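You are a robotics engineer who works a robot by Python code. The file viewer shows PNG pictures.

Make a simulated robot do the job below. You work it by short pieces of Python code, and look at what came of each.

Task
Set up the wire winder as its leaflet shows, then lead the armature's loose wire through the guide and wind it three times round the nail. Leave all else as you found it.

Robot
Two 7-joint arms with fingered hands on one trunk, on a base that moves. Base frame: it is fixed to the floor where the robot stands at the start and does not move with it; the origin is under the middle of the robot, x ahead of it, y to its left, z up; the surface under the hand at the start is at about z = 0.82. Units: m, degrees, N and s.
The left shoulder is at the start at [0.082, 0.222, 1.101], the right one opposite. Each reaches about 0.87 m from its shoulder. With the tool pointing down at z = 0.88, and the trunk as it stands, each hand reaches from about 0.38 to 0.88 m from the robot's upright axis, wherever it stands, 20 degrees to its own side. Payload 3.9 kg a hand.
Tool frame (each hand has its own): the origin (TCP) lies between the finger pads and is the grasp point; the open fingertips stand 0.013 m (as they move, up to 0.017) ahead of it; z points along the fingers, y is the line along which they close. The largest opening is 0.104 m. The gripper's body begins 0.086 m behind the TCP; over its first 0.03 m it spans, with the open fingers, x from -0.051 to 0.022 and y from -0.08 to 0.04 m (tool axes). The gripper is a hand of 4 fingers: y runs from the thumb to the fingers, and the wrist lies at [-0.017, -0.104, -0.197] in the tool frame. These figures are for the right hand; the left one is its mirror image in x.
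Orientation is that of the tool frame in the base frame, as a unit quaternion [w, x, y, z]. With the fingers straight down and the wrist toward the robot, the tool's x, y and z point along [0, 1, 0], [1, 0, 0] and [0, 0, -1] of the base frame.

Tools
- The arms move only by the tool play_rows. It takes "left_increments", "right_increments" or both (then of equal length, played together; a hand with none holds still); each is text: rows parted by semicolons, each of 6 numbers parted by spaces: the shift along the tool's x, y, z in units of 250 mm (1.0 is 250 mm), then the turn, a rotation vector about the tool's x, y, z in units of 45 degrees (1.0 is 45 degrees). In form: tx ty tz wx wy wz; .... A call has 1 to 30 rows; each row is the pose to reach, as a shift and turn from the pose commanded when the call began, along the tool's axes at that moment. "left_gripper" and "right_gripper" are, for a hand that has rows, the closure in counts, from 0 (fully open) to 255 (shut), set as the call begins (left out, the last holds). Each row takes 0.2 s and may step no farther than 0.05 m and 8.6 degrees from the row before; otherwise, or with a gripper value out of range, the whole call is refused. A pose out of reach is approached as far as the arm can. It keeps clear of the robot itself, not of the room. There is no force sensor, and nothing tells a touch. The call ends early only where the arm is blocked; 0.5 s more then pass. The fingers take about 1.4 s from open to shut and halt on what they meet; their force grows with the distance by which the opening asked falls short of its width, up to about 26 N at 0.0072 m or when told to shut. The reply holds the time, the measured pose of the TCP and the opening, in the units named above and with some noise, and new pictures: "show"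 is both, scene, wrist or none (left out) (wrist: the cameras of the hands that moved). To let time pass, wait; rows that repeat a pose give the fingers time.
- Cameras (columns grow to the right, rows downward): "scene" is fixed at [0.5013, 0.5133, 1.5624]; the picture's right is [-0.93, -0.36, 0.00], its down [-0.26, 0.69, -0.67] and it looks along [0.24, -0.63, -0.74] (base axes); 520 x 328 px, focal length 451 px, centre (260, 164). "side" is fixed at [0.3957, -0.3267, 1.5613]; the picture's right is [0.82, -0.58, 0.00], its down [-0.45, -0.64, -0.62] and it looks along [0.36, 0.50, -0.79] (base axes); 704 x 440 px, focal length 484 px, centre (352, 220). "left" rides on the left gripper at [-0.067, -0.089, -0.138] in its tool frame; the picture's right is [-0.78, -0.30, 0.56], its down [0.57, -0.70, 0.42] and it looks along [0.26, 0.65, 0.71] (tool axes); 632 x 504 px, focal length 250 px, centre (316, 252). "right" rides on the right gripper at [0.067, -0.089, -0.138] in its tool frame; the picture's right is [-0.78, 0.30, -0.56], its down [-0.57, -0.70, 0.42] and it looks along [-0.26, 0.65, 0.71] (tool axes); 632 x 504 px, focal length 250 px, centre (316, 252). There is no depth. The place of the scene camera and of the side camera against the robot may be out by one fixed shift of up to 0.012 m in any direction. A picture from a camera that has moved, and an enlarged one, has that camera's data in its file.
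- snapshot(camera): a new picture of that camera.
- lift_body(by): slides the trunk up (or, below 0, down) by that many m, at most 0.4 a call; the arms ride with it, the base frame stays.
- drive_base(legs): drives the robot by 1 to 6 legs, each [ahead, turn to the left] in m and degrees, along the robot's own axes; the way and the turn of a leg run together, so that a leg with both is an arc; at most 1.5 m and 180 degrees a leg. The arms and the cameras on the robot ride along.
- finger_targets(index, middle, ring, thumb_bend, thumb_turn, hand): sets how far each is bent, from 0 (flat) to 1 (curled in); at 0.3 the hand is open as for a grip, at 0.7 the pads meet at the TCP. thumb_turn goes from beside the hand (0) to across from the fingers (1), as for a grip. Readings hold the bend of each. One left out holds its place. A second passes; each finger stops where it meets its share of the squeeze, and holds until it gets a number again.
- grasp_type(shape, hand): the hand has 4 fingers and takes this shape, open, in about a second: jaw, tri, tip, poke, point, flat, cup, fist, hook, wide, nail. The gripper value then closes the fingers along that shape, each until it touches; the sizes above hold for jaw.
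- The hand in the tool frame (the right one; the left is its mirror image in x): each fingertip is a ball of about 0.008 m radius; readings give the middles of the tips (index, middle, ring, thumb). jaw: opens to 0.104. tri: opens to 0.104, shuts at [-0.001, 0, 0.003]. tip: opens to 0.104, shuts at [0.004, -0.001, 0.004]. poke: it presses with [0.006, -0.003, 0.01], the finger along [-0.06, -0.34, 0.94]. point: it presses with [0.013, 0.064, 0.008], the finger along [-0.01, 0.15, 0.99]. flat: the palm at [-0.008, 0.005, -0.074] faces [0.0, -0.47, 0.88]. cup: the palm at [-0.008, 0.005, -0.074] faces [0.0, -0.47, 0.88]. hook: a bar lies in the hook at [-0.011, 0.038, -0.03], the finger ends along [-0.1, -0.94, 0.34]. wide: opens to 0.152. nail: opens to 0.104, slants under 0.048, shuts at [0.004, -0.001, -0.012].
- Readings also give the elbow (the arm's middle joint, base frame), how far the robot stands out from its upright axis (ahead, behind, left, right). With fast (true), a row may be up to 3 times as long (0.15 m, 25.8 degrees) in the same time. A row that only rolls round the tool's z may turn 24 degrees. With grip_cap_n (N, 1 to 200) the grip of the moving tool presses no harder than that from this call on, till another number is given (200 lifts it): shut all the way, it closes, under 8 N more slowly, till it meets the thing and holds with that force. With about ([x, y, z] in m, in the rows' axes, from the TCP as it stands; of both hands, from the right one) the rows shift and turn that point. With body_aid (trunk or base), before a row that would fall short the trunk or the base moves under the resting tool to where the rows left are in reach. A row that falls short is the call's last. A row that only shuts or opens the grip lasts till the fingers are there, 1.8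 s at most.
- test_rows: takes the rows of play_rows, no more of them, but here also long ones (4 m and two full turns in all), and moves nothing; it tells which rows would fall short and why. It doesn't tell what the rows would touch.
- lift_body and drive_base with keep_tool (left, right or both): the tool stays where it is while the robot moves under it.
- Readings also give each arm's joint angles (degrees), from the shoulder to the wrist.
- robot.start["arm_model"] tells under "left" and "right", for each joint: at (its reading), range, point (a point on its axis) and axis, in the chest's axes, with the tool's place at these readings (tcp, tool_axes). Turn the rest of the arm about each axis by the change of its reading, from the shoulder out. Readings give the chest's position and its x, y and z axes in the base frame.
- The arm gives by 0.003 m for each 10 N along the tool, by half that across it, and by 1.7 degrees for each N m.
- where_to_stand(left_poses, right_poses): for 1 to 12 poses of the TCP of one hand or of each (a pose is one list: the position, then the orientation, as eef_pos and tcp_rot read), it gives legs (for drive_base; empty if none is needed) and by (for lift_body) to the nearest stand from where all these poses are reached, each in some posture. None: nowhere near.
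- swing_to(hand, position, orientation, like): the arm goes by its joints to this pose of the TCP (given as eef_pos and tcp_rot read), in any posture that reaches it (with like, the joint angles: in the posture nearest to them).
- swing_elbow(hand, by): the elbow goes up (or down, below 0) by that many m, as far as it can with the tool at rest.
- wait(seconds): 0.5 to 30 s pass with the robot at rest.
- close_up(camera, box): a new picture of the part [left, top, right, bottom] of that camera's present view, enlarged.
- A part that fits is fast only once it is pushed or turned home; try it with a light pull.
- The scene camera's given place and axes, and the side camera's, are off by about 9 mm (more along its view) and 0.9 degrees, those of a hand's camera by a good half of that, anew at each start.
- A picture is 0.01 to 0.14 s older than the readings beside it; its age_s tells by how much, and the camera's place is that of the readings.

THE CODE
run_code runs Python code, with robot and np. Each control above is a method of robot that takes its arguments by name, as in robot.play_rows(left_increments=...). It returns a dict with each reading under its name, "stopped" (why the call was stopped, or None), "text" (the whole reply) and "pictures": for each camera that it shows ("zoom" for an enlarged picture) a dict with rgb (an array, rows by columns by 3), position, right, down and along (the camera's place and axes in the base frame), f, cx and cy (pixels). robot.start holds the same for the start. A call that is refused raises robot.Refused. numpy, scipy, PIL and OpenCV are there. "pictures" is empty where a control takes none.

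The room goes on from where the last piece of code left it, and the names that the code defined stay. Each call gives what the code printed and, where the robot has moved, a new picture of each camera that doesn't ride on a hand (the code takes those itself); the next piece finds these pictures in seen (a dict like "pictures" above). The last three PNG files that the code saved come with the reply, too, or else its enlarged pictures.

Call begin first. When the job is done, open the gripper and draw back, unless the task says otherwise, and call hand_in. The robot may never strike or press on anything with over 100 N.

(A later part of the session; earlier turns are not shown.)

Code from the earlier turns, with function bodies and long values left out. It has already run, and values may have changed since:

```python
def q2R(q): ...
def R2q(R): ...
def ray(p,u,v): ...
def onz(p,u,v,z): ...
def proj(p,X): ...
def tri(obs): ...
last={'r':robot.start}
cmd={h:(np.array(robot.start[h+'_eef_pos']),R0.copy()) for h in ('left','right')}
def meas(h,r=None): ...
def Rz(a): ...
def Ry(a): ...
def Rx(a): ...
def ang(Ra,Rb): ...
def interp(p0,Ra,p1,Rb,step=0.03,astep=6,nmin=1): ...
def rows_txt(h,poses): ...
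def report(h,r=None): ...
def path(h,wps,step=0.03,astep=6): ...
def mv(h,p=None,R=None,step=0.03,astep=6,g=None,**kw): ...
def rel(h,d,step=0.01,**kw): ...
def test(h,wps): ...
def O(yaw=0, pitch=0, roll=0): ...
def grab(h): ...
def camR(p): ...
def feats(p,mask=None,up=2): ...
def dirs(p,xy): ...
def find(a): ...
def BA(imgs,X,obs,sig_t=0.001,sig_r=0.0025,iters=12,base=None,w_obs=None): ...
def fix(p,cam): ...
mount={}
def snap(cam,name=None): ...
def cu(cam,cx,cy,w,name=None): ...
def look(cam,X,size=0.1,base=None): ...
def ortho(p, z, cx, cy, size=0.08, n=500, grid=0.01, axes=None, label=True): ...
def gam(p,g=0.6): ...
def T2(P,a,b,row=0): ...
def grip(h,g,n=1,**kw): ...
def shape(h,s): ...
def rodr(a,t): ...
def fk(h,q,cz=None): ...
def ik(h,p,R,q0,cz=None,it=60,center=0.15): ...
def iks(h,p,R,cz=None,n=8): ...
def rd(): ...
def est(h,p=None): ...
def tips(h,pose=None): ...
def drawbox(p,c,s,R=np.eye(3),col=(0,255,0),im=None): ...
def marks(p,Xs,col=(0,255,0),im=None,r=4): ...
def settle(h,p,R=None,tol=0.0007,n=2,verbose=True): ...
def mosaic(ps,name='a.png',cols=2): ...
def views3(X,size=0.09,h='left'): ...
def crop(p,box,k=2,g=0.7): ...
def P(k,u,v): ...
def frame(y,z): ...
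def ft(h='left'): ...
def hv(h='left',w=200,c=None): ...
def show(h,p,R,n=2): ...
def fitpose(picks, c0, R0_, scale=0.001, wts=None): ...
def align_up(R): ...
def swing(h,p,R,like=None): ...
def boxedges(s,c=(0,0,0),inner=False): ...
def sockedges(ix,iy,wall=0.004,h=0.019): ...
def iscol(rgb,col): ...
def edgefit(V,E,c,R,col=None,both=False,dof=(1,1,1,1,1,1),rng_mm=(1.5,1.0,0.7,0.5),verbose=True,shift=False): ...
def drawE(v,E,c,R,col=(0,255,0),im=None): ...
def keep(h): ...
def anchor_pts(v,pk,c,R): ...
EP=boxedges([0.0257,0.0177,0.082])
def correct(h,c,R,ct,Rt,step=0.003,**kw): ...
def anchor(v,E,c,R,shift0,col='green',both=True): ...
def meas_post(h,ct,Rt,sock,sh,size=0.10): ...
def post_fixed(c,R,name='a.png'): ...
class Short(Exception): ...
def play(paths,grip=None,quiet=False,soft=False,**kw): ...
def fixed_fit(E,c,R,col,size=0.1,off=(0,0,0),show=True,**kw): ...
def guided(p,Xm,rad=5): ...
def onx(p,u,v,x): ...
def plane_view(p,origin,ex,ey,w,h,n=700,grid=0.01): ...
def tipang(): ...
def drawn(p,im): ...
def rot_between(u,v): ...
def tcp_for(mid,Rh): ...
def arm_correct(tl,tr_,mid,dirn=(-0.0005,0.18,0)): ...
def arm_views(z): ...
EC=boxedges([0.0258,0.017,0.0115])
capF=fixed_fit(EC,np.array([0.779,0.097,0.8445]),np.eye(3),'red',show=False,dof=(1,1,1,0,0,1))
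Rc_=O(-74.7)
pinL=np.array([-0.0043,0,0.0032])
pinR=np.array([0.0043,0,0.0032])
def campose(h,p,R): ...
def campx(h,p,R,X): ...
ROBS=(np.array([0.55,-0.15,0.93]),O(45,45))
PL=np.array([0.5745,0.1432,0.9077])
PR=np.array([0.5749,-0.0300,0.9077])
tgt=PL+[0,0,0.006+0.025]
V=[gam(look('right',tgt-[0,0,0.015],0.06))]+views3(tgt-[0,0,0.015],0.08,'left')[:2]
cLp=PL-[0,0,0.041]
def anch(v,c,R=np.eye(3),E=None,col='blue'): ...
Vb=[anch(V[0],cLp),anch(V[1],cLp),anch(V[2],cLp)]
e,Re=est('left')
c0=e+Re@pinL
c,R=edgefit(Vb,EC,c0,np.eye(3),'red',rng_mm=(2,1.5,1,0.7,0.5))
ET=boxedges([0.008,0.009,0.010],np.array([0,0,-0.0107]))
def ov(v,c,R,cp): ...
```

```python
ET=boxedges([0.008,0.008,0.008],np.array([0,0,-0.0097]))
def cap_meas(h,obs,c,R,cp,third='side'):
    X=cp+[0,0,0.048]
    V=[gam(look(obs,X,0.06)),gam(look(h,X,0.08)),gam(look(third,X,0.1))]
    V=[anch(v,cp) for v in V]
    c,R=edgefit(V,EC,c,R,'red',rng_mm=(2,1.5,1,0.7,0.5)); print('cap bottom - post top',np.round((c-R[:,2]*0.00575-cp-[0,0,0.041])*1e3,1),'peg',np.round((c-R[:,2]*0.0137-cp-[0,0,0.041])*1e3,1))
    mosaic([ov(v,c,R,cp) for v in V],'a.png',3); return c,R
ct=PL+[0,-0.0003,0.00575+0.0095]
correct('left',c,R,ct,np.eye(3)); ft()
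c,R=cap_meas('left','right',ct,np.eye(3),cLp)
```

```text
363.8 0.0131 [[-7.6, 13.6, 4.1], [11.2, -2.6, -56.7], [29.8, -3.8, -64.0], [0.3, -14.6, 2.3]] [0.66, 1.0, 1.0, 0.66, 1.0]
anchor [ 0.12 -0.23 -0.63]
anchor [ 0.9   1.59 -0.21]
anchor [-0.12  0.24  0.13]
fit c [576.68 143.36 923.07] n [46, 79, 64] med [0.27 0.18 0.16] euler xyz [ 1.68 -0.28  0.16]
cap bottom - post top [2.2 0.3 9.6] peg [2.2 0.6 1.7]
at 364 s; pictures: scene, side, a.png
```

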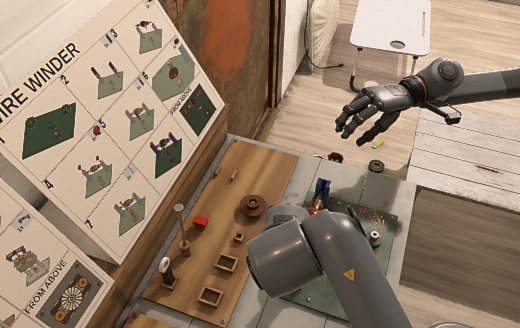

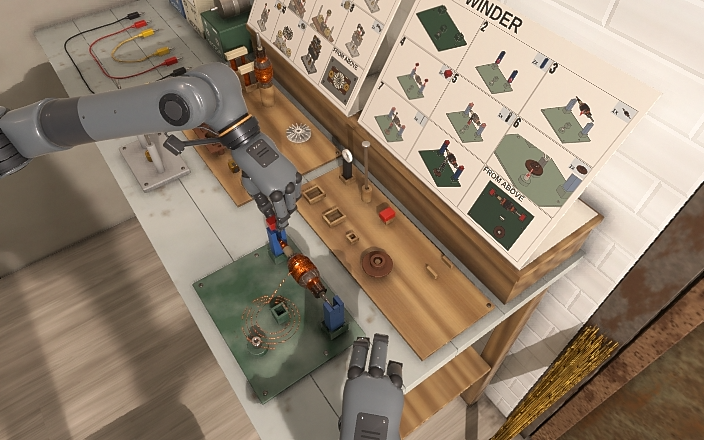

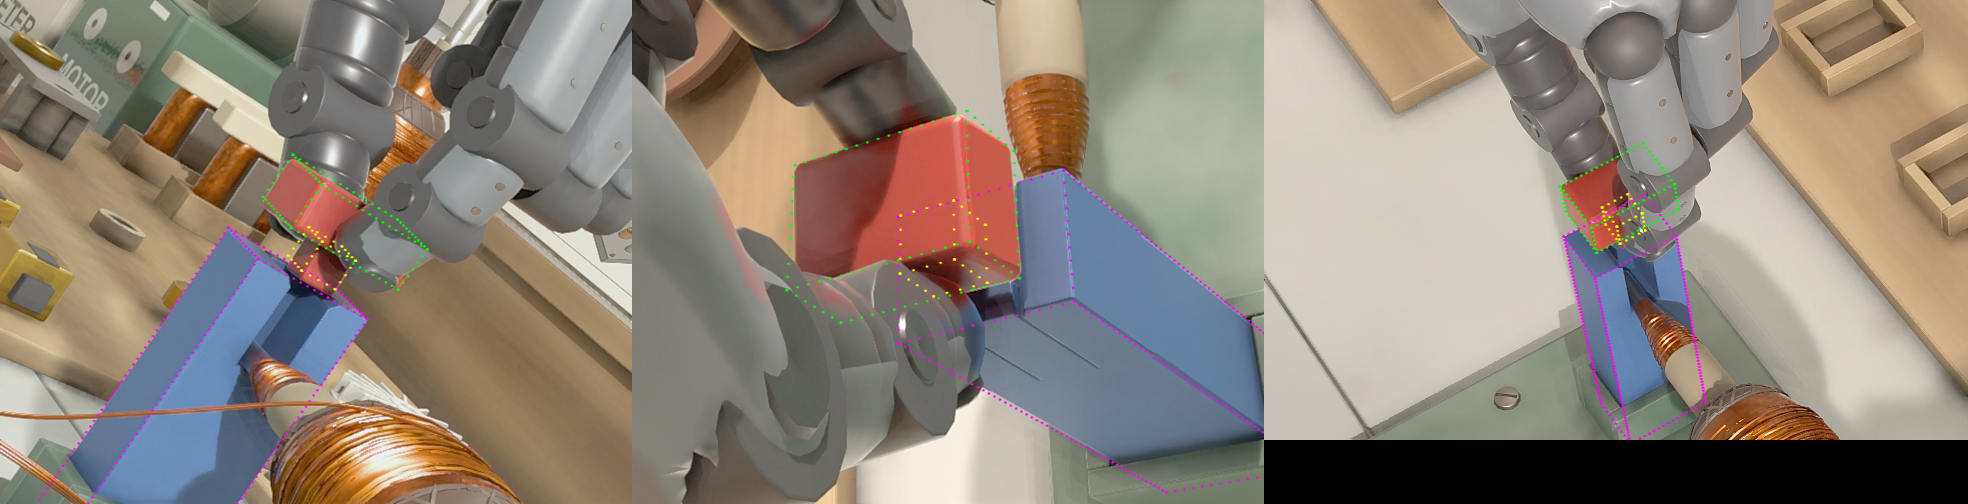

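```python
ct=PL+[0,-0.0004,0.00575+0.009]
correct('left',c,R,ct,np.eye(3))
c,R=cap_meas('left','right',ct,np.eye(3),cLp)
d=c-R[:,2]*0.0137-PL
if np.abs(d[:2]+[0,0.0004]).max()>0.0005: rel('left',[-d[0]*0.8,-(d[1]+0.0004)*0.8,0],quiet=True)
rel('left',[0,0,-0.005],step=0.001); ft()
c,R=cap_meas('left','right',ct-[0,0,0.005],R,cLp)
```

```text
anchor [ 0.11 -0.23 -0.64]
anchor [0.49 0.23 0.13]
anchor [-0.11  0.27  0.16]
fit c [573.92 142.77 922.88] n [53, 91, 55] med [0.34 0.11 0.15] euler xyz [-3.48  1.53  0.23]
cap bottom - post top [-0.7 -0.8  9.4] peg [-0.9 -1.3  1.5]
left pos [0.5789 0.1449 0.9188] err mm [ 0.6  0.1 -0.9] aerr 0.09 w 0.0131 t 366.3 stop None
366.3 0.0131 [[-7.6, 13.6, 4.1], [11.2, -2.6, -56.7], [29.8, -3.8, -64.0], [0.3, -14.6, 2.3]] [0.66, 1.0, 1.0, 0.66, 1.0]
anchor [ 0.1  -0.27 -0.79]
anchor [ 0.21  0.32 -0.04]
anchor [-0.12  0.25  0.14]
fit c [575.03 143.56 916.39] n [50, 87, 64] med [0.32 0.13 0.15] euler xyz [-2.48  0.98  0.25]
cap bottom - post top [0.4 0.1 2.9] peg [ 0.3 -0.2 -5. ]
at 366 s; pictures: scene, side, a.png
```

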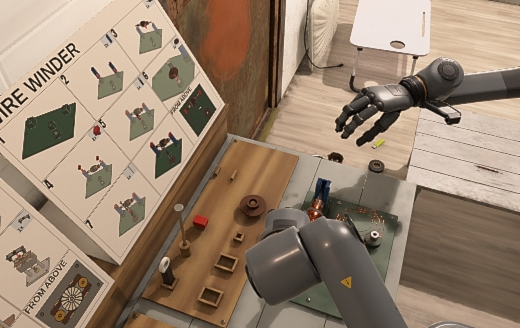

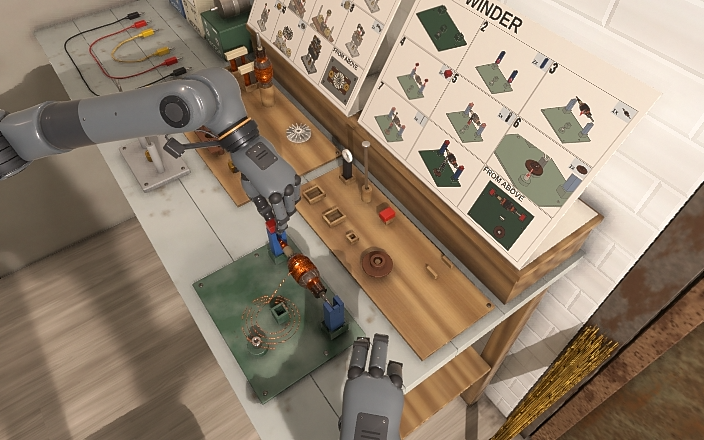

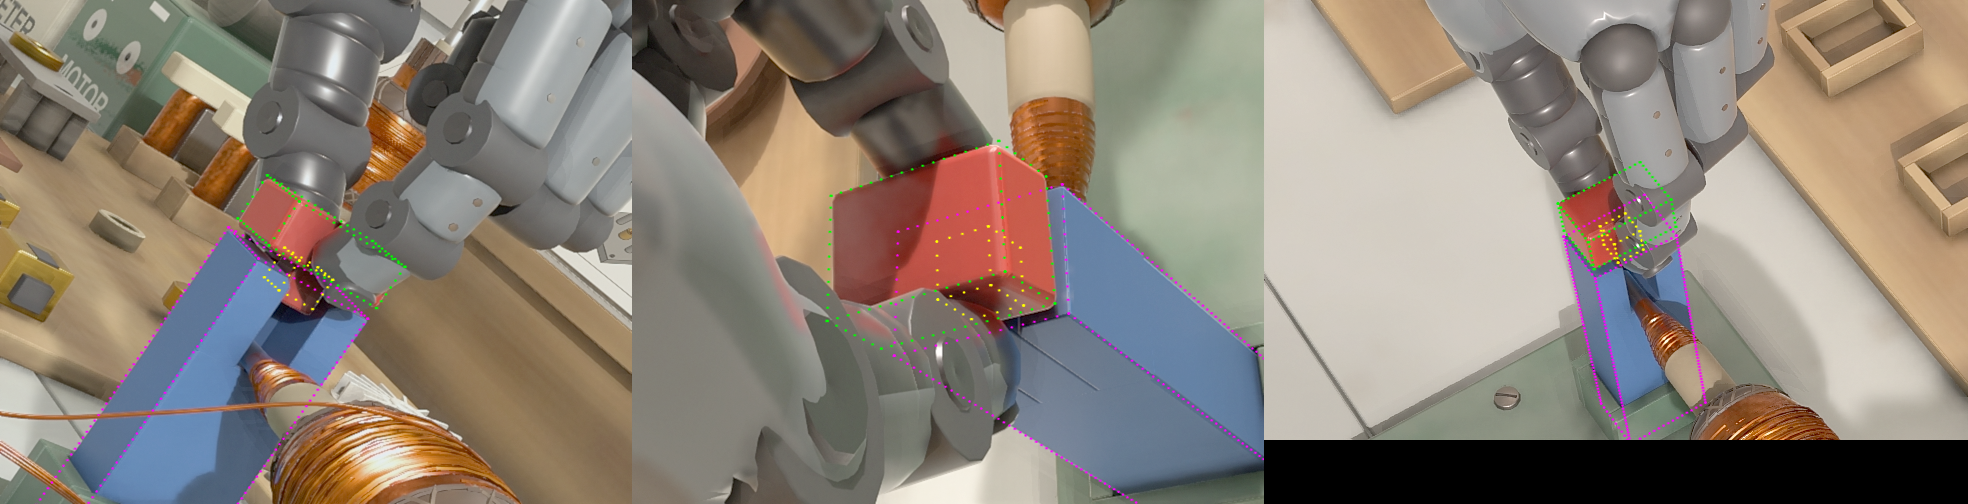

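```python
rel('left',[-0.0002,-0.0003,-0.005],step=0.001); ft()
c,R=cap_meas('left','right',c-[0,0,0.003],R,cLp)
rel('left',[0,0,0.0012],quiet=True)
grip('left',205); grip('left',175)
rel('left',[0,0,0.03],step=0.006,quiet=True)
c,R=cap_meas('left','right',c,np.eye(3),cLp)
```

```text
left pos [0.5788 0.1442 0.9165] err mm [ 0.7 -0.3  1.8] aerr 0.32 w 0.0135 t 367.7 stop None
367.7 0.0135 [[-7.6, 13.6, 4.1], [11.2, -2.6, -56.7], [29.8, -3.8, -64.0], [0.3, -14.6, 2.3]] [0.66, 1.0, 1.0, 0.66, 1.0]
anchor [ 0.12 -0.22 -0.6 ]
anchor [-0.31  1.72 -0.89]
anchor [-0.34 -0.46 -0.41]
fit c [574.55 143.31 913.24] n [40, 92, 56] med [0.14 0.11 0.39] euler xyz [-1.4   2.12  0.72]
cap bottom - post top [-0.2 -0.  -0.2] peg [-0.4 -0.2 -8.1]
anchor [ 0.12 -0.21 -0.54]
anchor [1.1  0.86 0.14]
anchor [-0.3  -0.26 -0.26]
fit c [574.41 142.99 913.82] n [73, 89, 81] med [0.14 0.17 0.27] euler xyz [2.07 0.28 0.95]
cap bottom - post top [-0.1 -0.   0.4] peg [-0.2  0.3 -7.6]
at 372 s; pictures: scene, side, a.png
```

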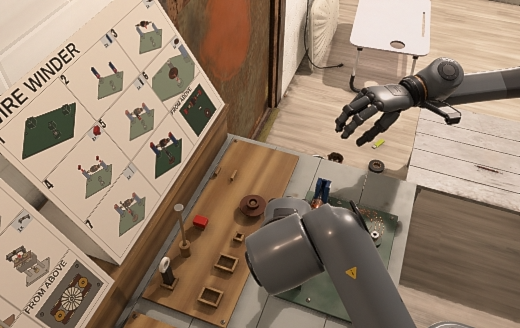

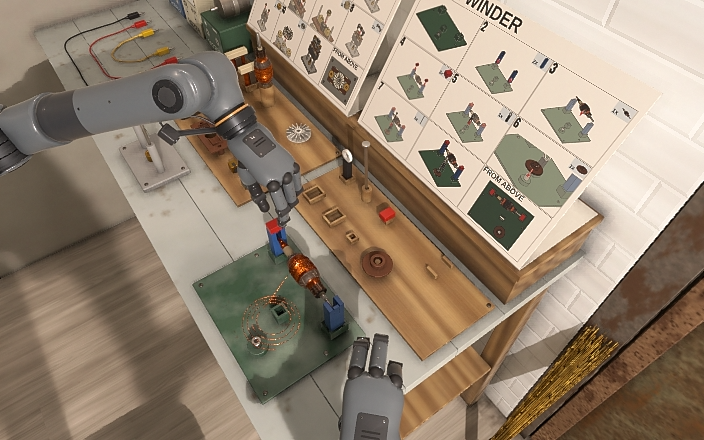

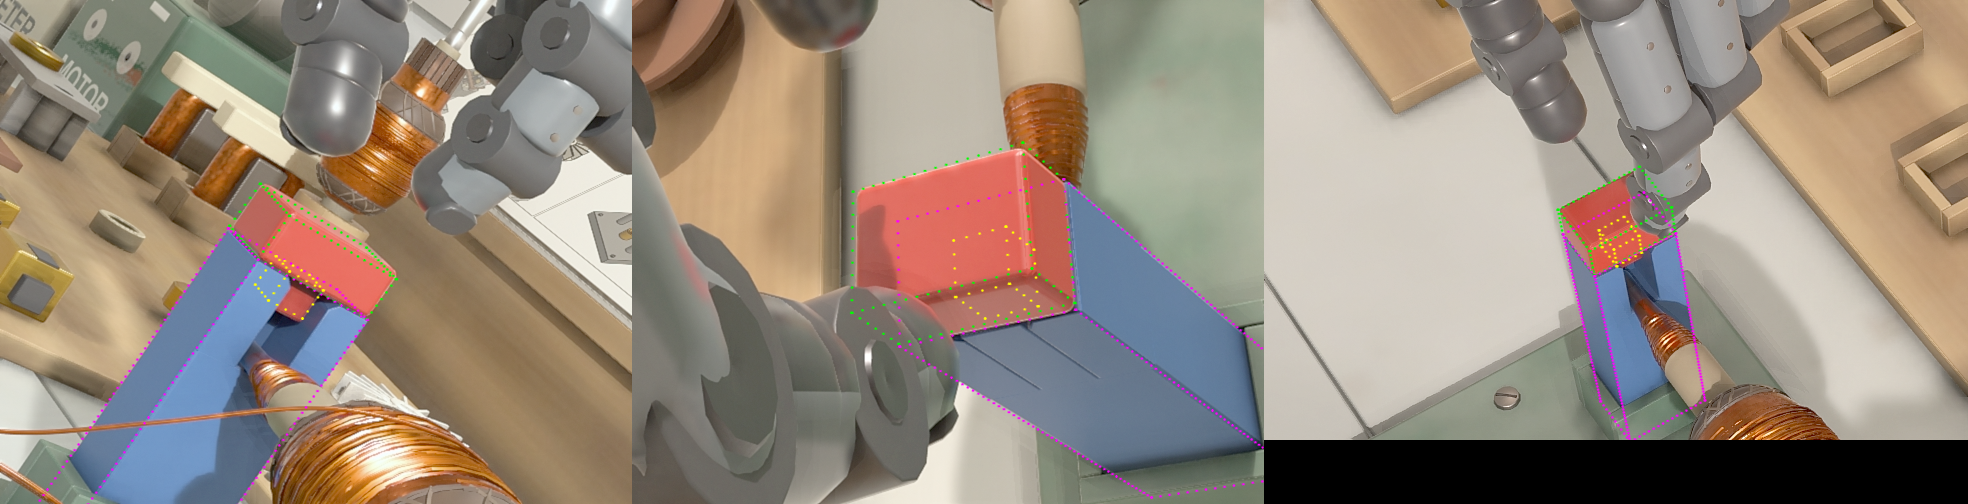

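```python
def press(h,top,over=0.004):
    rel(h,[0,0,0.02],quiet=True)
    shape(h,'poke'); ft(h); R_=cmd[h][1]; t=np.array(last['r'][h+'_fingertips'][0])
    p=np.array(top)-R_@t+[0,0,0.008]
    mv(h,p+[0,0,0.012],None,step=0.01,quiet=True); e,_=settle(h,p+[0,0,0.012],n=1)
    rel(h,[0,0,-0.012-over],step=0.002); ft(h)
    rel(h,[0,0,0.03],step=0.006,quiet=True)
press('left',PL+[0,0,0.0118],0.003)
c,R=cap_meas('left','right',c,np.eye(3),cLp)
```

```text
374.6 0.0 [[-5.6, -7.5, 0.4], [10.8, -3.5, -43.3], [29.8, -6.8, -48.8], [-18.1, 3.4, -33.8]] [0.73, 0.91, 0.92, 1.0, 0.84]
settled [0.5827 0.1397 0.9409] err [0.6 1.9 0.3] cmd off [0.7 0.6 0.9]
left pos [0.5819 0.1387 0.9288] err mm [-0.8  0.4  2.3] aerr 0.20 w 0.0 t 378.6 stop None
378.6 0.0 [[-5.5, -12.3, -2.0], [11.6, -4.1, -46.3], [29.9, -7.3, -53.8], [-18.4, 1.1, -35.4]] [0.75, 0.93, 0.95, 1.0, 0.84]
anchor [ 0.15 -0.23 -0.58]
anchor [-0.33  0.8  -0.39]
anchor [-0.3  -0.25 -0.25]
fit c [574.33 142.95 913.86] n [90, 107, 117] med [0.28 0.2  0.16] euler xyz [ 2.54 -0.11 -0.08]
cap bottom - post top [-0.2  0.   0.4] peg [-0.1  0.4 -7.5]
at 380 s; pictures: scene, side, a.png
```

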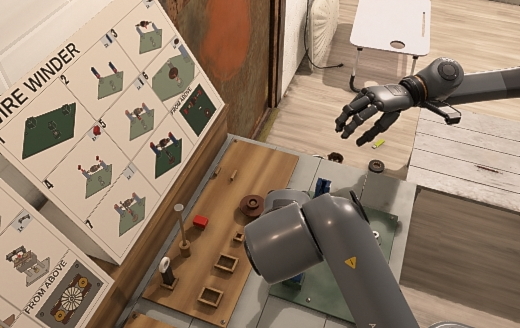

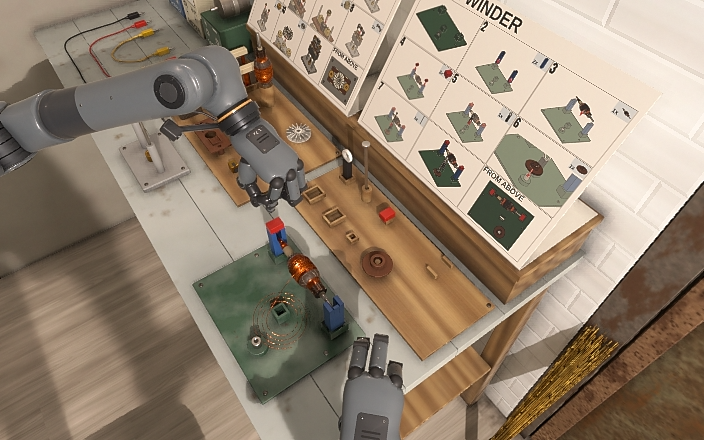

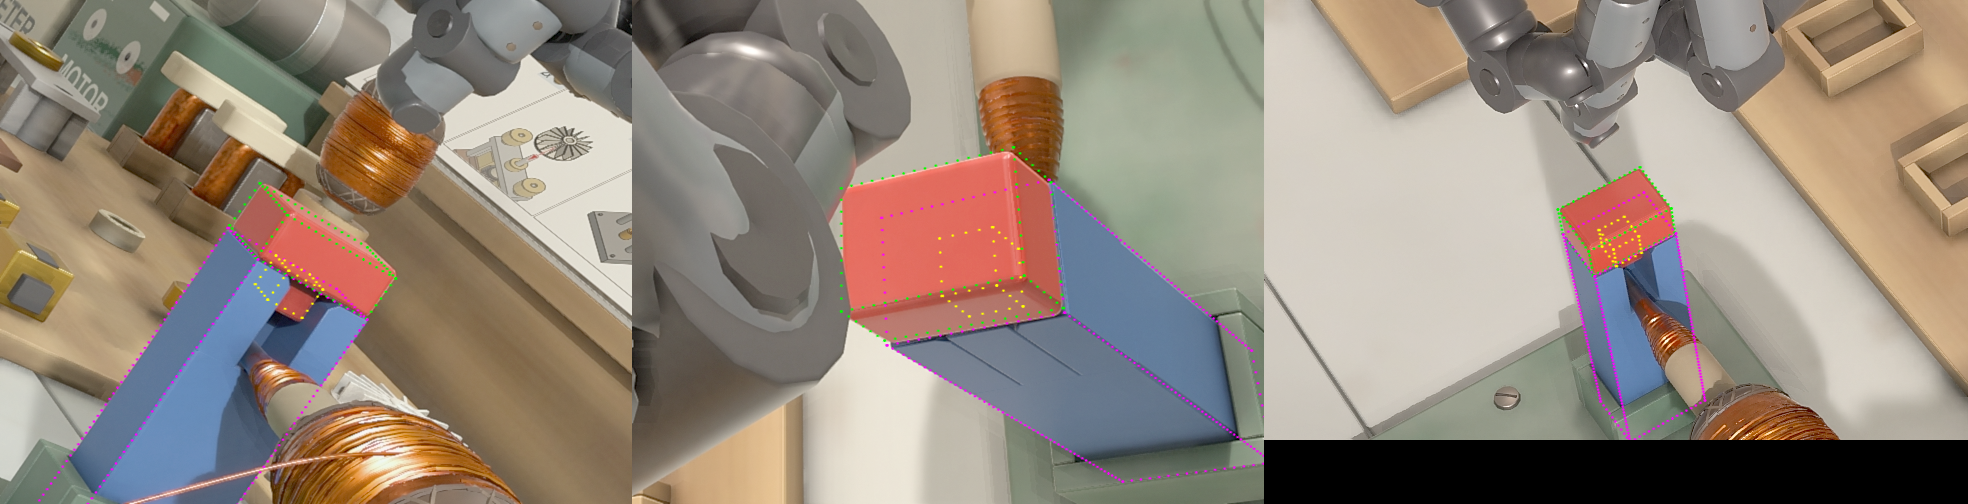

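```python
LOBS=(np.array([0.50,0.23,0.95]),O(-30,45))
print(campx('left',*LOBS,PR),show('left',*LOBS,2))
mv('left',[0.55,0.20,1.05],None,quiet=True); shape('left','tip')
swing('left',[0.52,0.23,1.07],O(-30,45),like=[10,60,-10,120,90,-30,-30])
mv('left',*LOBS,step=0.03,g=170); print(last['r']['left_joint angles'],last['r']['left_elbow'])
Rf=Ry(-20)@O(74.7); pg=capF[0]+[0,0,0.0003]-Rf@pinR
print(show('right',pg,Rf,3),show('right',PR+[0,0,0.01],Rf,3))
```

```text
(array([480., 191., 383.]), array([0.3275, 0.2521, 0.9853])) [([-19, 50, 14, 125, -86, 27, 142], 19), ([-10, 19, 23, 126, -104, 55, 138], 18)]
left pos [0.5205 0.2301 1.0708] err mm [0.5 0.1 0.8] aerr 0.19 w 0.1039 t 385.5 stop None
[-30.3, 85.6, 27.6, 139.9, 41.2, -12.4, 47.6]
left pos [0.5019 0.2305 0.9491] err mm [ 1.9  0.5 -0.9] aerr 0.13 w 0.0381 t 386.9 stop None
[-26.8, 67.9, 3.6, 139.3, 23.7, -9.3, 37.5] [0.0048, 0.49, 0.9947]
[] [([96, 66, -100, 100, -66, 26, 140], 32), ([47, 46, -33, 98, -107, 64, 144], 28), ([51, 54, -46, 119, 65, -58, -11], 24)]
at 387 s; pictures: scene, side
```

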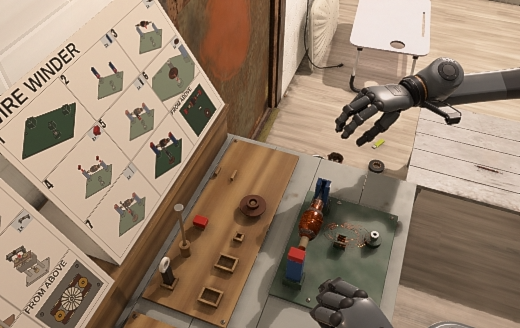

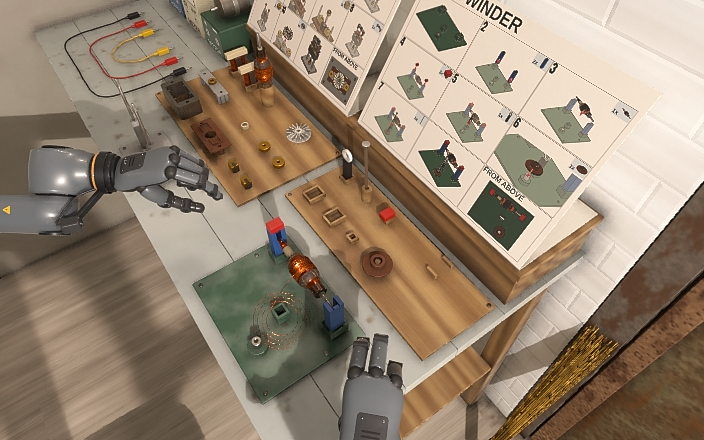

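```python
for nm,h,R_,pin in (('R y 35','right',Ry(-35)@O(74.7),pinR),('R y 45','right',Ry(-45)@O(74.7),pinR),('R x','right',O(-12),pinR),('R x roll','right',Rx(25)@O(-12),pinR),('L x','left',Rx(20)@O(12),pinL),('L x0','left',Rx(8)@O(12),pinL)):
    pg=capF[0]-R_@pin
    print(nm,show(h,pg,R_,2),'|',show(h,PR+[0,0,0.01],R_,2))
```

```text
R y 35 [([76, 18, -73, 54, 70, -27, -30], 40), ([89, 17, -113, 38, -9, 15, 83], 33)] | [([39, 47, -29, 109, -120, 56, 142], 29), ([107, 68, -122, 121, 4, -15, 63], 23)]
R y 45 [([71, 21, -76, 60, 41, -19, -9], 43), ([84, 22, -104, 51, -3, -1, 61], 42)] | [([32, 45, -26, 114, -129, 51, 140], 29), ([101, 69, -100, 118, -145, 22, -152], 18)]
R x [] | [([82, 49, -68, 98, -123, 86, -101], 29), ([74, 47, -70, 116, 48, -92, 94], 23)]
R x roll [([78, 7, -65, 38, 55, -50, 72], 30), ([84, 2, -37, 6, -126, 45, -143], 4)] | [([59, 55, -46, 105, -122, 71, -102], 39), ([51, 51, -50, 122, 43, -77, 93], 22)]
L x [([77, 18, -74, 47, 37, -74, 59], 40), ([69, 8, -47, 40, 12, -76, 49], 31)] | [([102, 27, -87, 79, -117, 94, -102], 21), ([98, 29, -91, 99, 61, -97, 97], 17)]
L x0 [([73, 24, -67, 55, 39, -70, 61], 44), ([82, 25, -69, 37, -127, 63, -136], 34)] | [([94, 34, -78, 86, -120, 90, -99], 25), ([88, 35, -82, 105, 54, -95, 98], 20)]
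at 387 s; pictures: none, as the robot has not moved
```

```python
Rf=Ry(-38)@O(74.7); pg=capF[0]+[0,0,0.0005]-Rf@pinR
mv('right',[0.56,-0.15,1.06],None,quiet=True); shape('right','tip')
swing('right',[0.64,-0.05,1.07],Rf,like=[70,50,-60,100,65,-35,-20])
test('right',[(pg+[-0.03,0,0.12],Rf),(pg+[-0.01,0,0.03],Rf),(pg,Rf),(pg+[-0.01,0,0.05],Rf),([0.66,0.02,0.96],Rf),(PR+[0,0,0.04],Rf),(PR+[0,0,0.005],Rf)])
play({'right':path('right',[(pg+[-0.03,0,0.12],Rf),(pg+[-0.008,0,0.028],Rf)],0.02,7)},grip={'right':172}); ft('right')
e,_=settle('right',pg+[-0.008,0,0.028],n=1); print(last['r']['right_joint angles'])
V=views3(capF[0]+[0,0,0.008],0.09,'right')
mosaic([drawn(v,marks(v,tips('right')[[0,3]],im=drawE(v,EC,*capF))) for v in V],'a.png',3)
```

```text
right pos [ 0.6405 -0.0496  1.0704] err mm [0.5 0.4 0.4] aerr 0.34 w 0.0996 t 392.5 stop None
[72.3, 64.3, -52.6, 114.8, 70.9, -48.8, -14.6]
every row is in reach
right fingertips at the last pose, as now bent (base frame): [[0.58, 0.029, 0.913], [0.554, -0.036, 0.955], [0.563, -0.045, 0.972], [0.563, -0.089, 0.902]]
right pos [0.7723 0.0966 0.8749] err mm [-0.4  0.8 -2.3] aerr 0.19 w 0.0324 t 396.1 stop None
396.1 0.0324 [[9.1, 23.0, 4.1], [-11.1, -2.8, -46.1], [-29.4, -6.9, -54.7], [-0.1, -25.0, 3.3]] [0.58, 0.93, 0.95, 0.57, 1.0]
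settled [0.7724 0.0959 0.8773] err [-0.3  0.2  0.1] cmd off [ 0.8 -0.8  1.3]
[73.1, 21.1, -67.9, 62.6, 57.2, -29.7, -23.2]
at 397 s; pictures: scene, side, a.png
```

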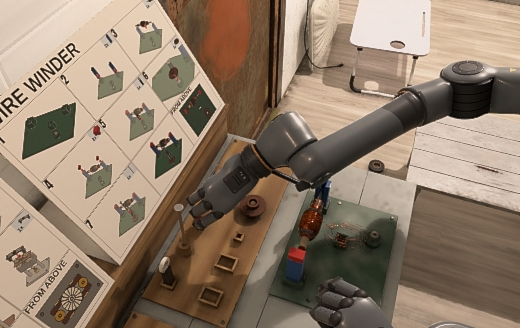

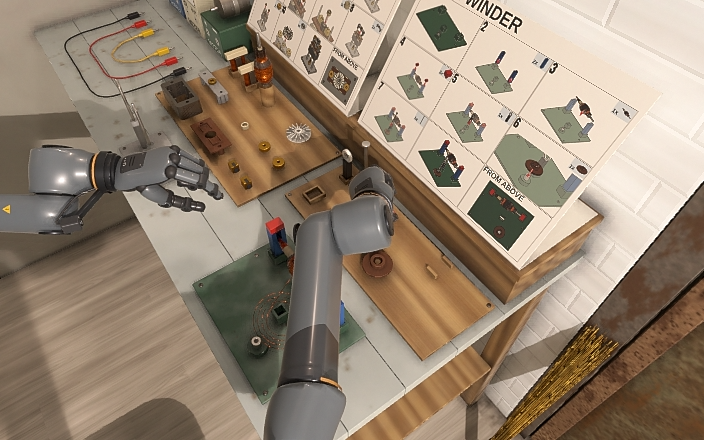

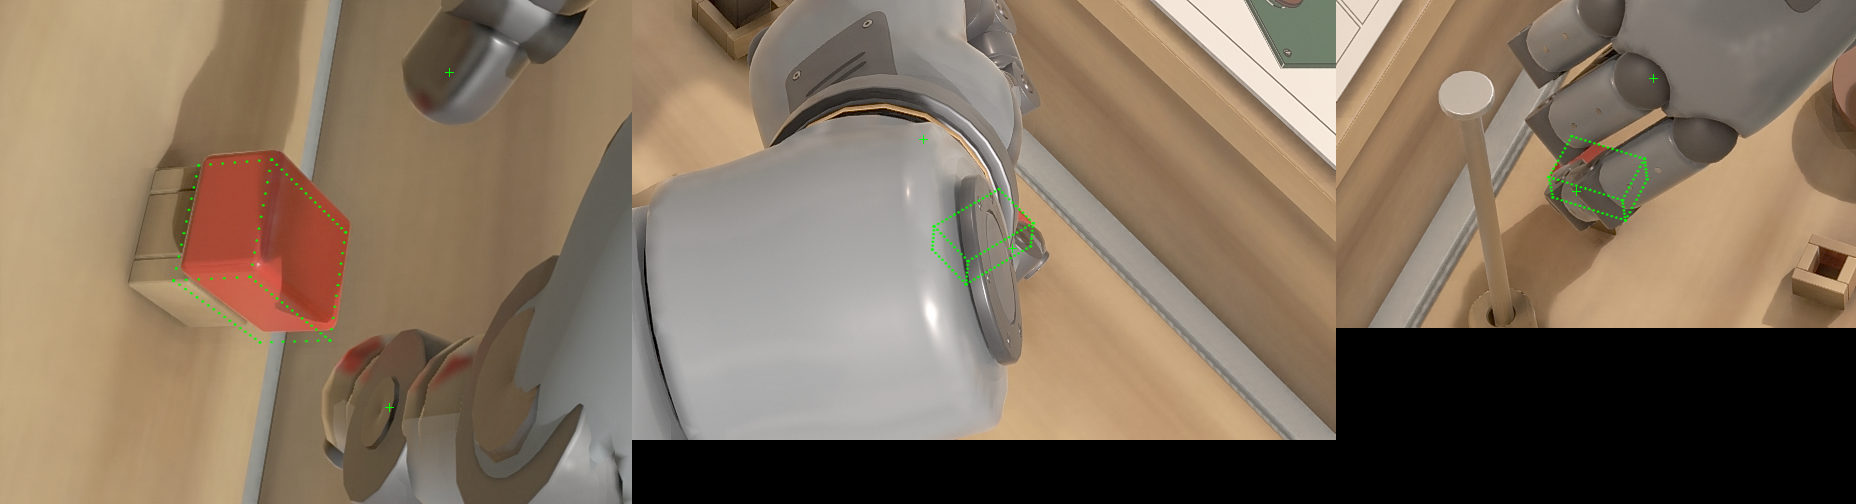

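```python
pg2=pg+[0,0.0008,0.0003]
mv('right',cmd['right'][0]+pg2-e,None,step=0.005,quiet=True); settle('right',pg2,n=1)
grip('right',200,grip_cap_n=12); ft('right')
grip('right',255); rd(); ft('right'); print(tips('right',est('right'))[[0,3]])
h0=hv('right',130)
rel('right',[0,0,0.004],step=0.002,quiet=True); rd(); rd(); ft('right'); h1=hv('right',130)
rel('right',[0,0,0.012],step=0.004,quiet=True); rd(); ft('right'); h2=hv('right',130)
mosaic([h0,h1,h2],'a.png',3)
```

```text
settled [0.7802 0.0962 0.8503] err [-0.5 -0.4  0.9] cmd off [ 0.5 -0.6 -1. ]
399.6 0.0241 [[8.6, 14.7, 2.7], [-11.2, -3.1, -47.0], [-28.9, -6.8, -55.1], [-0.5, -17.2, 1.4]] [0.66, 0.94, 0.96, 0.61, 1.0]
401.9 0.0172 [[7.9, 13.4, 3.4], [-10.9, -1.5, -56.6], [-30.4, -4.7, -63.7], [-0.9, -15.3, 1.8]] [0.67, 1.0, 1.0, 0.64, 1.0]
[[0.7789 0.1111 0.8447]
 [0.7787 0.0811 0.8466]]
403.5 0.0173 [[7.9, 13.4, 3.4], [-10.9, -1.5, -56.6], [-30.4, -4.7, -63.7], [-0.9, -15.3, 1.8]] [0.67, 1.0, 1.0, 0.64, 1.0]
405.8 0.0178 [[7.9, 13.4, 3.4], [-10.9, -1.5, -56.6], [-29.7, -3.4, -63.4], [0.0, -15.7, 2.5]] [0.67, 1.0, 1.0, 0.63, 1.0]
at 406 s; pictures: scene, side, a.png
```

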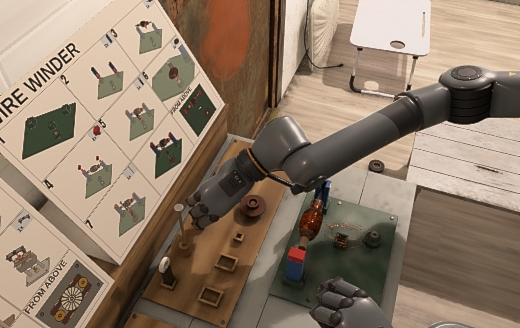

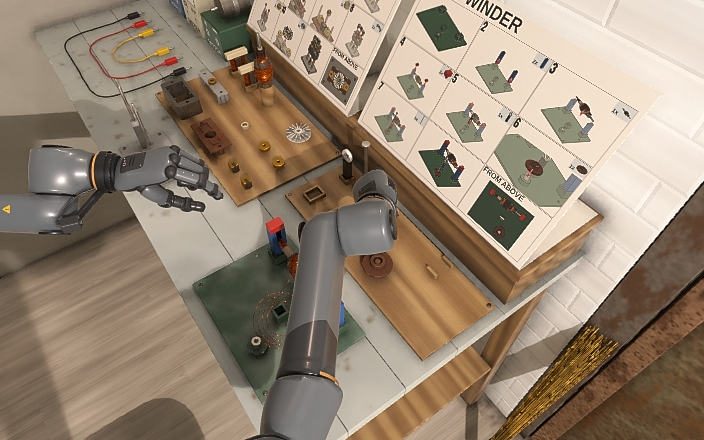

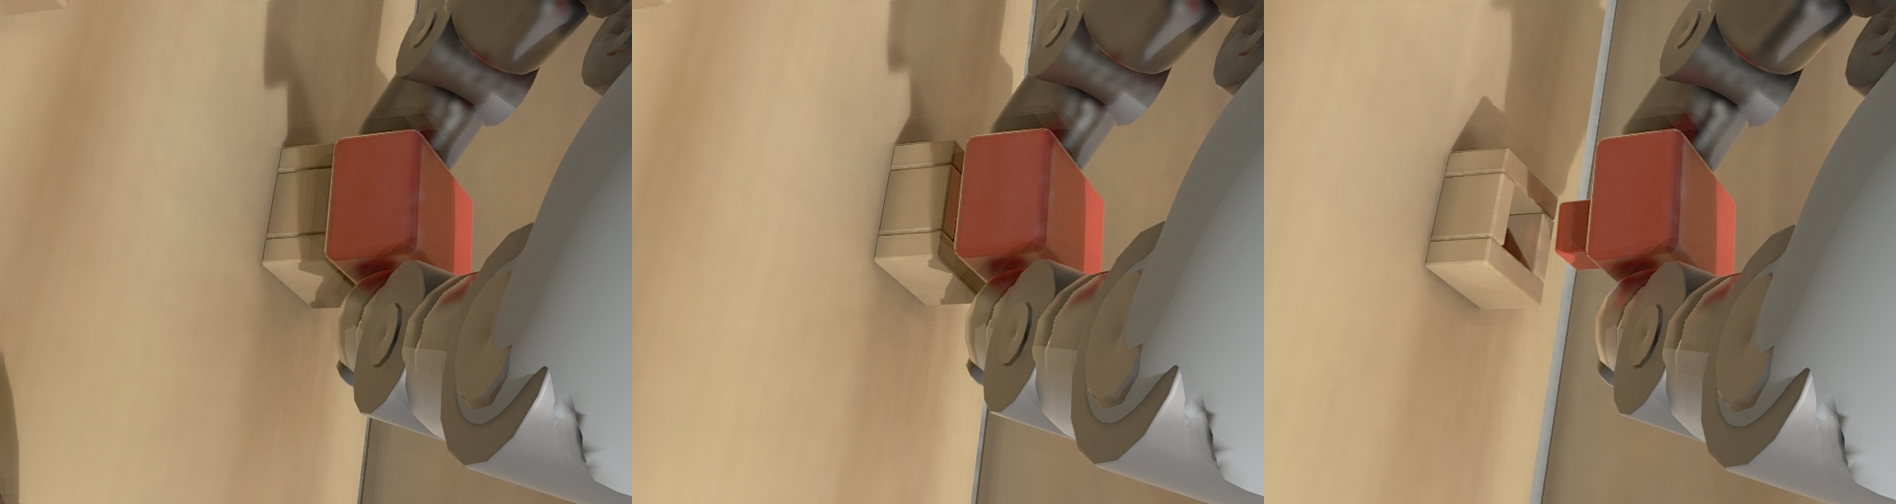

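```python
tgt=PR+[0,0,0.006+0.018]; cRp=PR-[0,0,0.041]
play({'right':path('right',[(pg+[-0.015,-0.01,0.06],None),([0.68,0.02,0.96],None),(tgt-Rf@pinR+[0.02,0,0.02],None),(tgt-Rf@pinR,None)],0.015)}); ft('right'); print(last['r']['right_joint angles'])
e,Re=est('right')
c,R=cap_meas('right','left',e+Re@pinR+[0,0.001,-0.0005],np.eye(3),cRp,'scene')
```

```text
right pos [ 0.5774 -0.0311  0.9359] err mm [ 1.2  0.  -0.9] aerr 0.24 w 0.0178 t 410.6 stop None
410.6 0.0178 [[7.9, 13.4, 3.4], [-10.9, -1.5, -56.6], [-29.7, -3.4, -63.4], [0.0, -15.7, 2.5]] [0.67, 1.0, 1.0, 0.63, 1.0]
[53.4, 63.3, -58.3, 127.8, 40.0, -43.3, 1.3]
anchor [-0.35 -0.44  0.28]
anchor [ 0.5  -0.82  0.15]
anchor [ 0.24 -0.35  0.3 ]
fit c [575.94 -30.51 931.67] n [64, 70, 45] med [0.15 0.18 0.02] euler xyz [-4.88 -1.17  1.85]
cap bottom - post top [ 1.2 -1.  18.2] peg [ 1.4 -1.7 10.3]
at 411 s; pictures: scene, side, a.png
```

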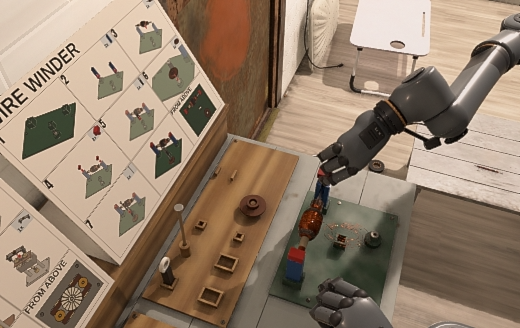

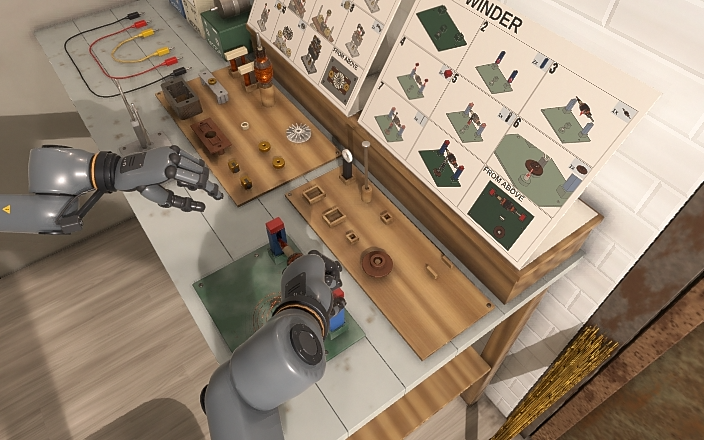

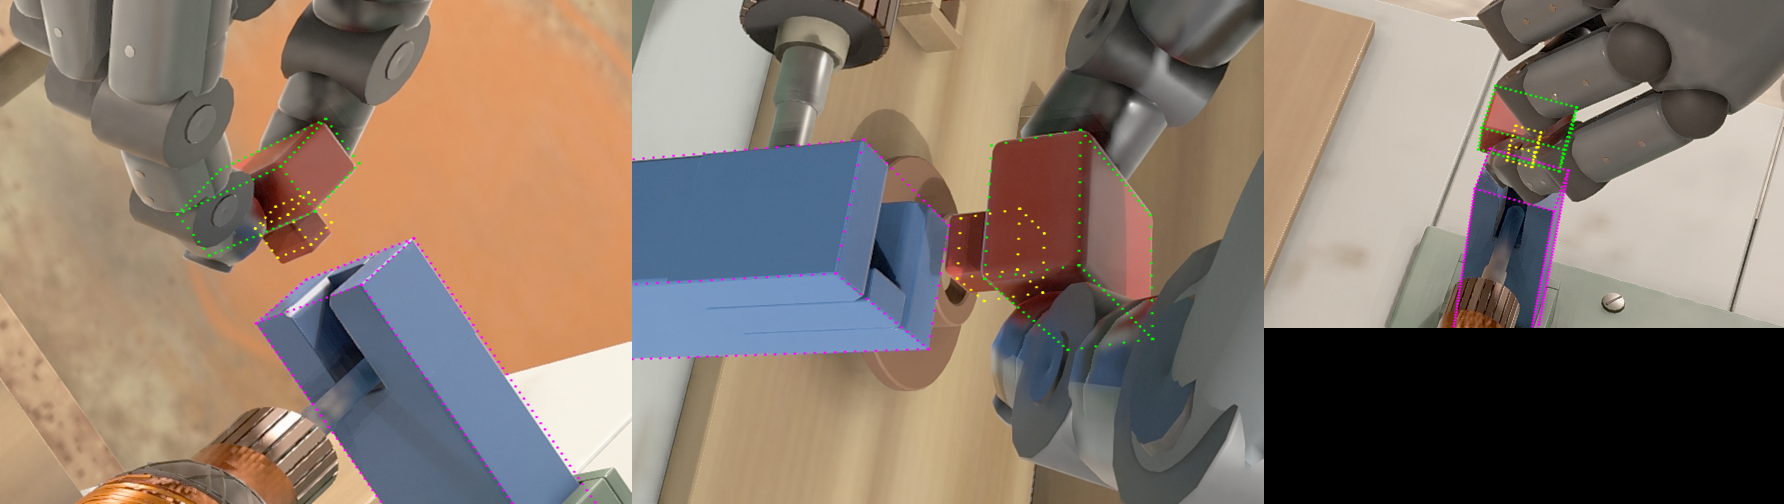

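```python
ET=boxedges([0.0078,0.008,0.009],np.array([0,0,-0.0102]))
ct=PR+[0,0.0004,0.00575+0.0105]
correct('right',c,R@Rx(1.5),ct,np.eye(3))
c,R=cap_meas('right','left',ct,np.eye(3),cRp,'scene')
d=c-R[:,2]*0.0137-PR-[0,0.0004,0]
if np.abs(d[:2]).max()>0.0005:
    rel('right',[-d[0]*0.8,-d[1]*0.8,0],quiet=True); c,R=cap_meas('right','left',c-[d[0]*0.8,d[1]*0.8,0],R,cRp,'scene')
```

```text
anchor [-0.67 -0.44 -0.34]
anchor [-0.18  0.66  0.12]
anchor [ 0.27 -0.51  0.43]
fit c [574.34 -28.59 924.58] n [50, 48, 43] med [0.12 0.16 0.04] euler xyz [2.29 0.75 1.4 ]
cap bottom - post top [-0.6  1.6 11.1] peg [-0.8  2.   3.2]
anchor [-0.66 -0.44 -0.33]
anchor [ 0.27 -1.34 -0.4 ]
anchor [ 0.24 -0.3   0.26]
fit c [574.9  -29.49 924.28] n [69, 76, 39] med [0.16 0.2  0.11] euler xyz [1.53 0.53 1.92]
cap bottom - post top [-0.1  0.7 10.8] peg [-0.1  0.9  2.9]
at 412 s; pictures: scene, side, a.png
```

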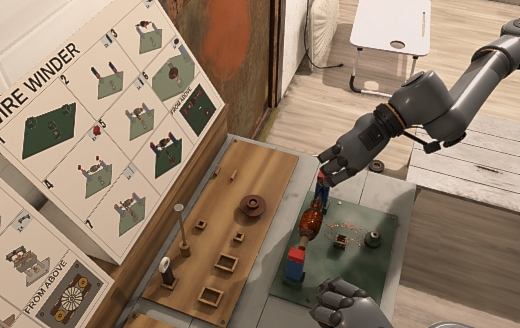

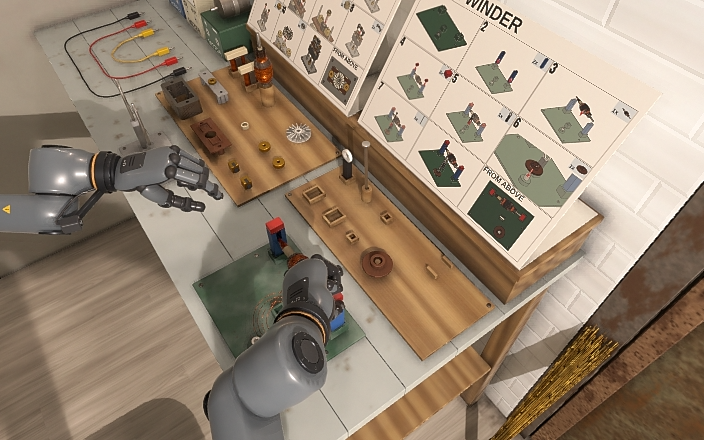

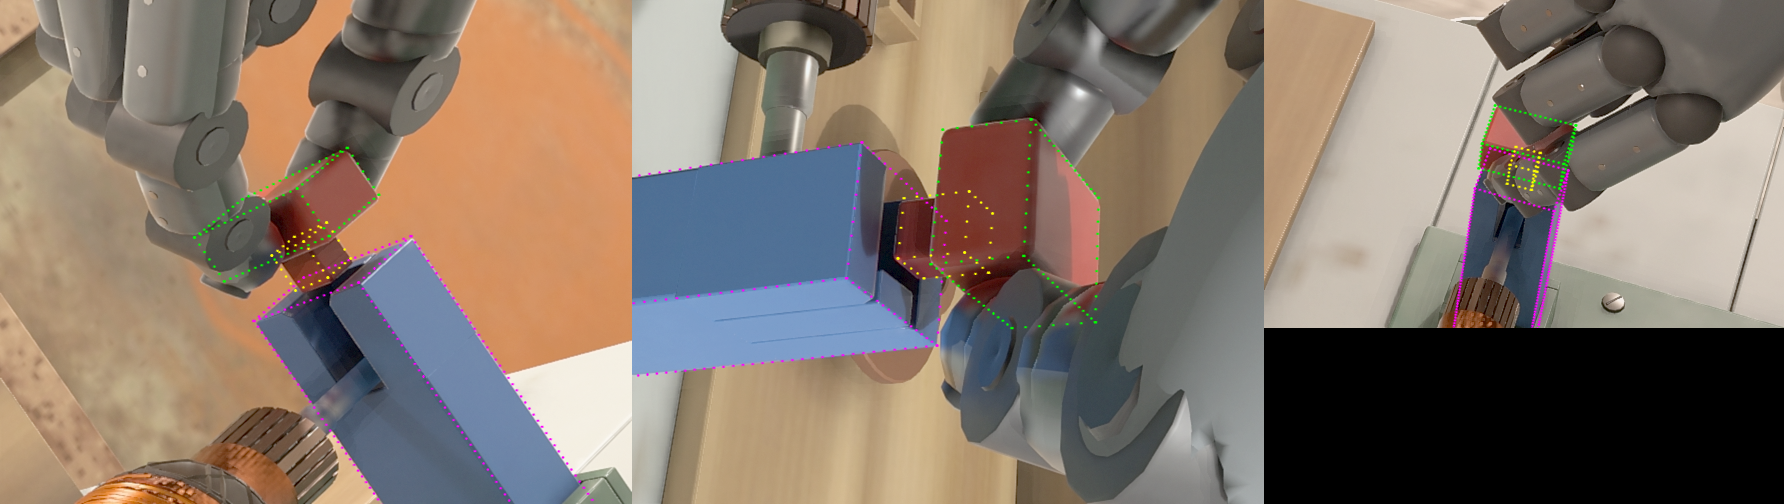

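```python
rel('right',[0,0,-0.007],step=0.001)
c,R=cap_meas('right','left',c-[0,0,0.007],R,cRp,'scene')
d=c-R[:,2]*0.00575-PR
if d[2]<0.006:
    rel('right',[-d[0]*0.7,-d[1]*0.7,-d[2]-0.0025],step=0.001); ft('right')
    c,R=cap_meas('right','left',c-d,R,cRp,'scene')
```

```text
right pos [ 0.5762 -0.0313  0.9226] err mm [0.4 0.5 0.6] aerr 0.41 w 0.0178 t 413.8 stop None
anchor [-0.61 -0.41 -0.29]
anchor [-0.04 -0.57 -0.39]
anchor [ 0.28 -0.48  0.41]
fit c [574.65 -30.95 917.34] n [51, 66, 41] med [0.11 0.37 0.02] euler xyz [1.49 2.01 0.56]
cap bottom - post top [-0.5 -0.8  3.9] peg [-0.7 -0.6 -4. ]
right pos [ 0.5748 -0.0302  0.9196] err mm [-1.3  1.   4. ] aerr 0.45 w 0.017 t 415.3 stop None
415.3 0.017 [[7.9, 13.4, 3.4], [-10.9, -1.5, -56.6], [-29.7, -3.4, -63.4], [0.0, -15.7, 2.5]] [0.67, 1.0, 1.0, 0.64, 1.0]
anchor [-0.77 -0.01 -1.53]
anchor [ 0.09 -0.72 -0.32]
anchor [ 0.23 -0.02  0.04]
fit c [574.94 -29.75 913.85] n [57, 71, 39] med [0.13 0.17 0.13] euler xyz [ 2.06 -0.24  1.81]
cap bottom - post top [0.1 0.5 0.4] peg [ 0.1  0.7 -7.5]
at 416 s; pictures: scene, side, a.png
```

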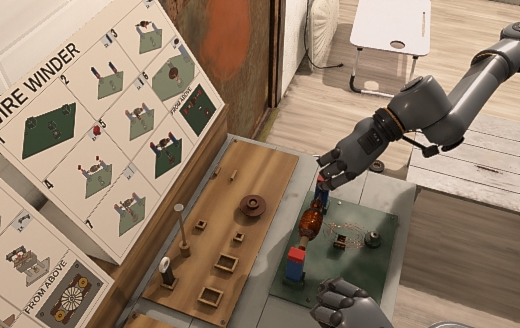

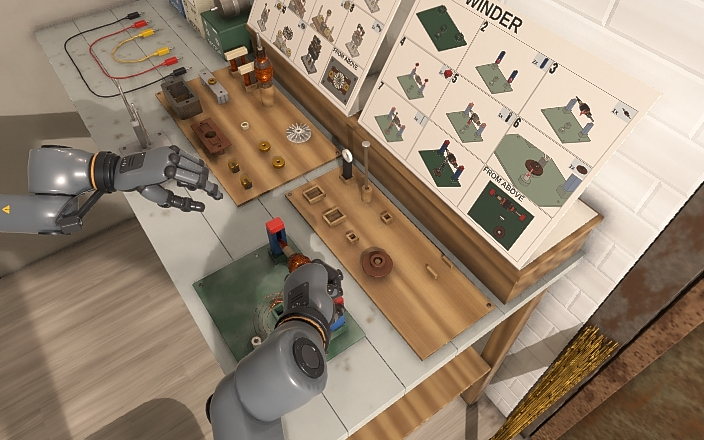

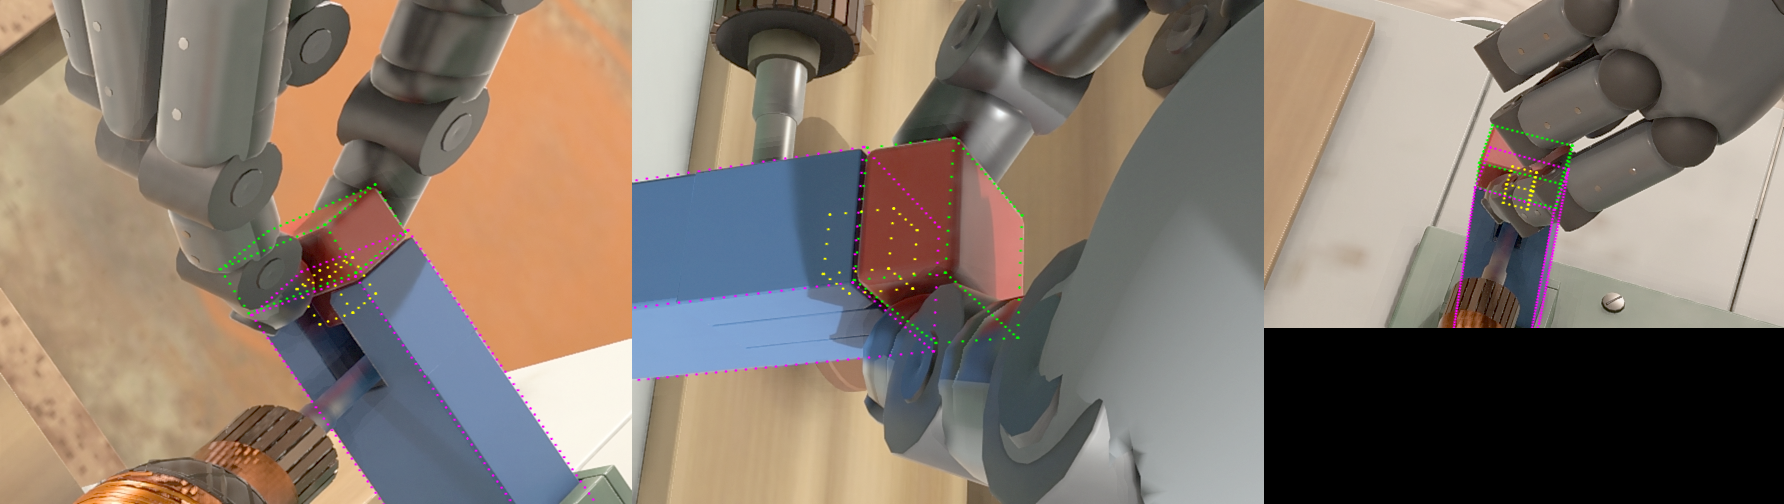

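```python
rel('right',[0,0,0.0035])
grip('right',205); grip('right',175)
rel('right',[0,0,0.035])
report('right')
a=look('scene',[0.575,-0.03,0.91],0.10); b=look('side',[0.575,-0.03,0.91],0.10); c_=look('left',[0.575,-0.03,0.91],0.10)
mosaic([a,b,c_],'a.png',3)
```

```text
right pos [ 0.5746 -0.0313  0.9204] err mm [-1.5 -0.1  1.3] aerr 0.20 w 0.0166 t 416.5 stop None
right pos [ 0.5767 -0.0294  0.9534] err mm [ 0.6  1.8 -0.7] aerr 0.19 w 0.0336 t 419.3 stop None
right pos [ 0.5767 -0.0294  0.9534] err mm [ 0.6  1.8 -0.7] aerr 0.19 w 0.0336 t 419.3 stop None
at 419 s; pictures: scene, side, a.png
```

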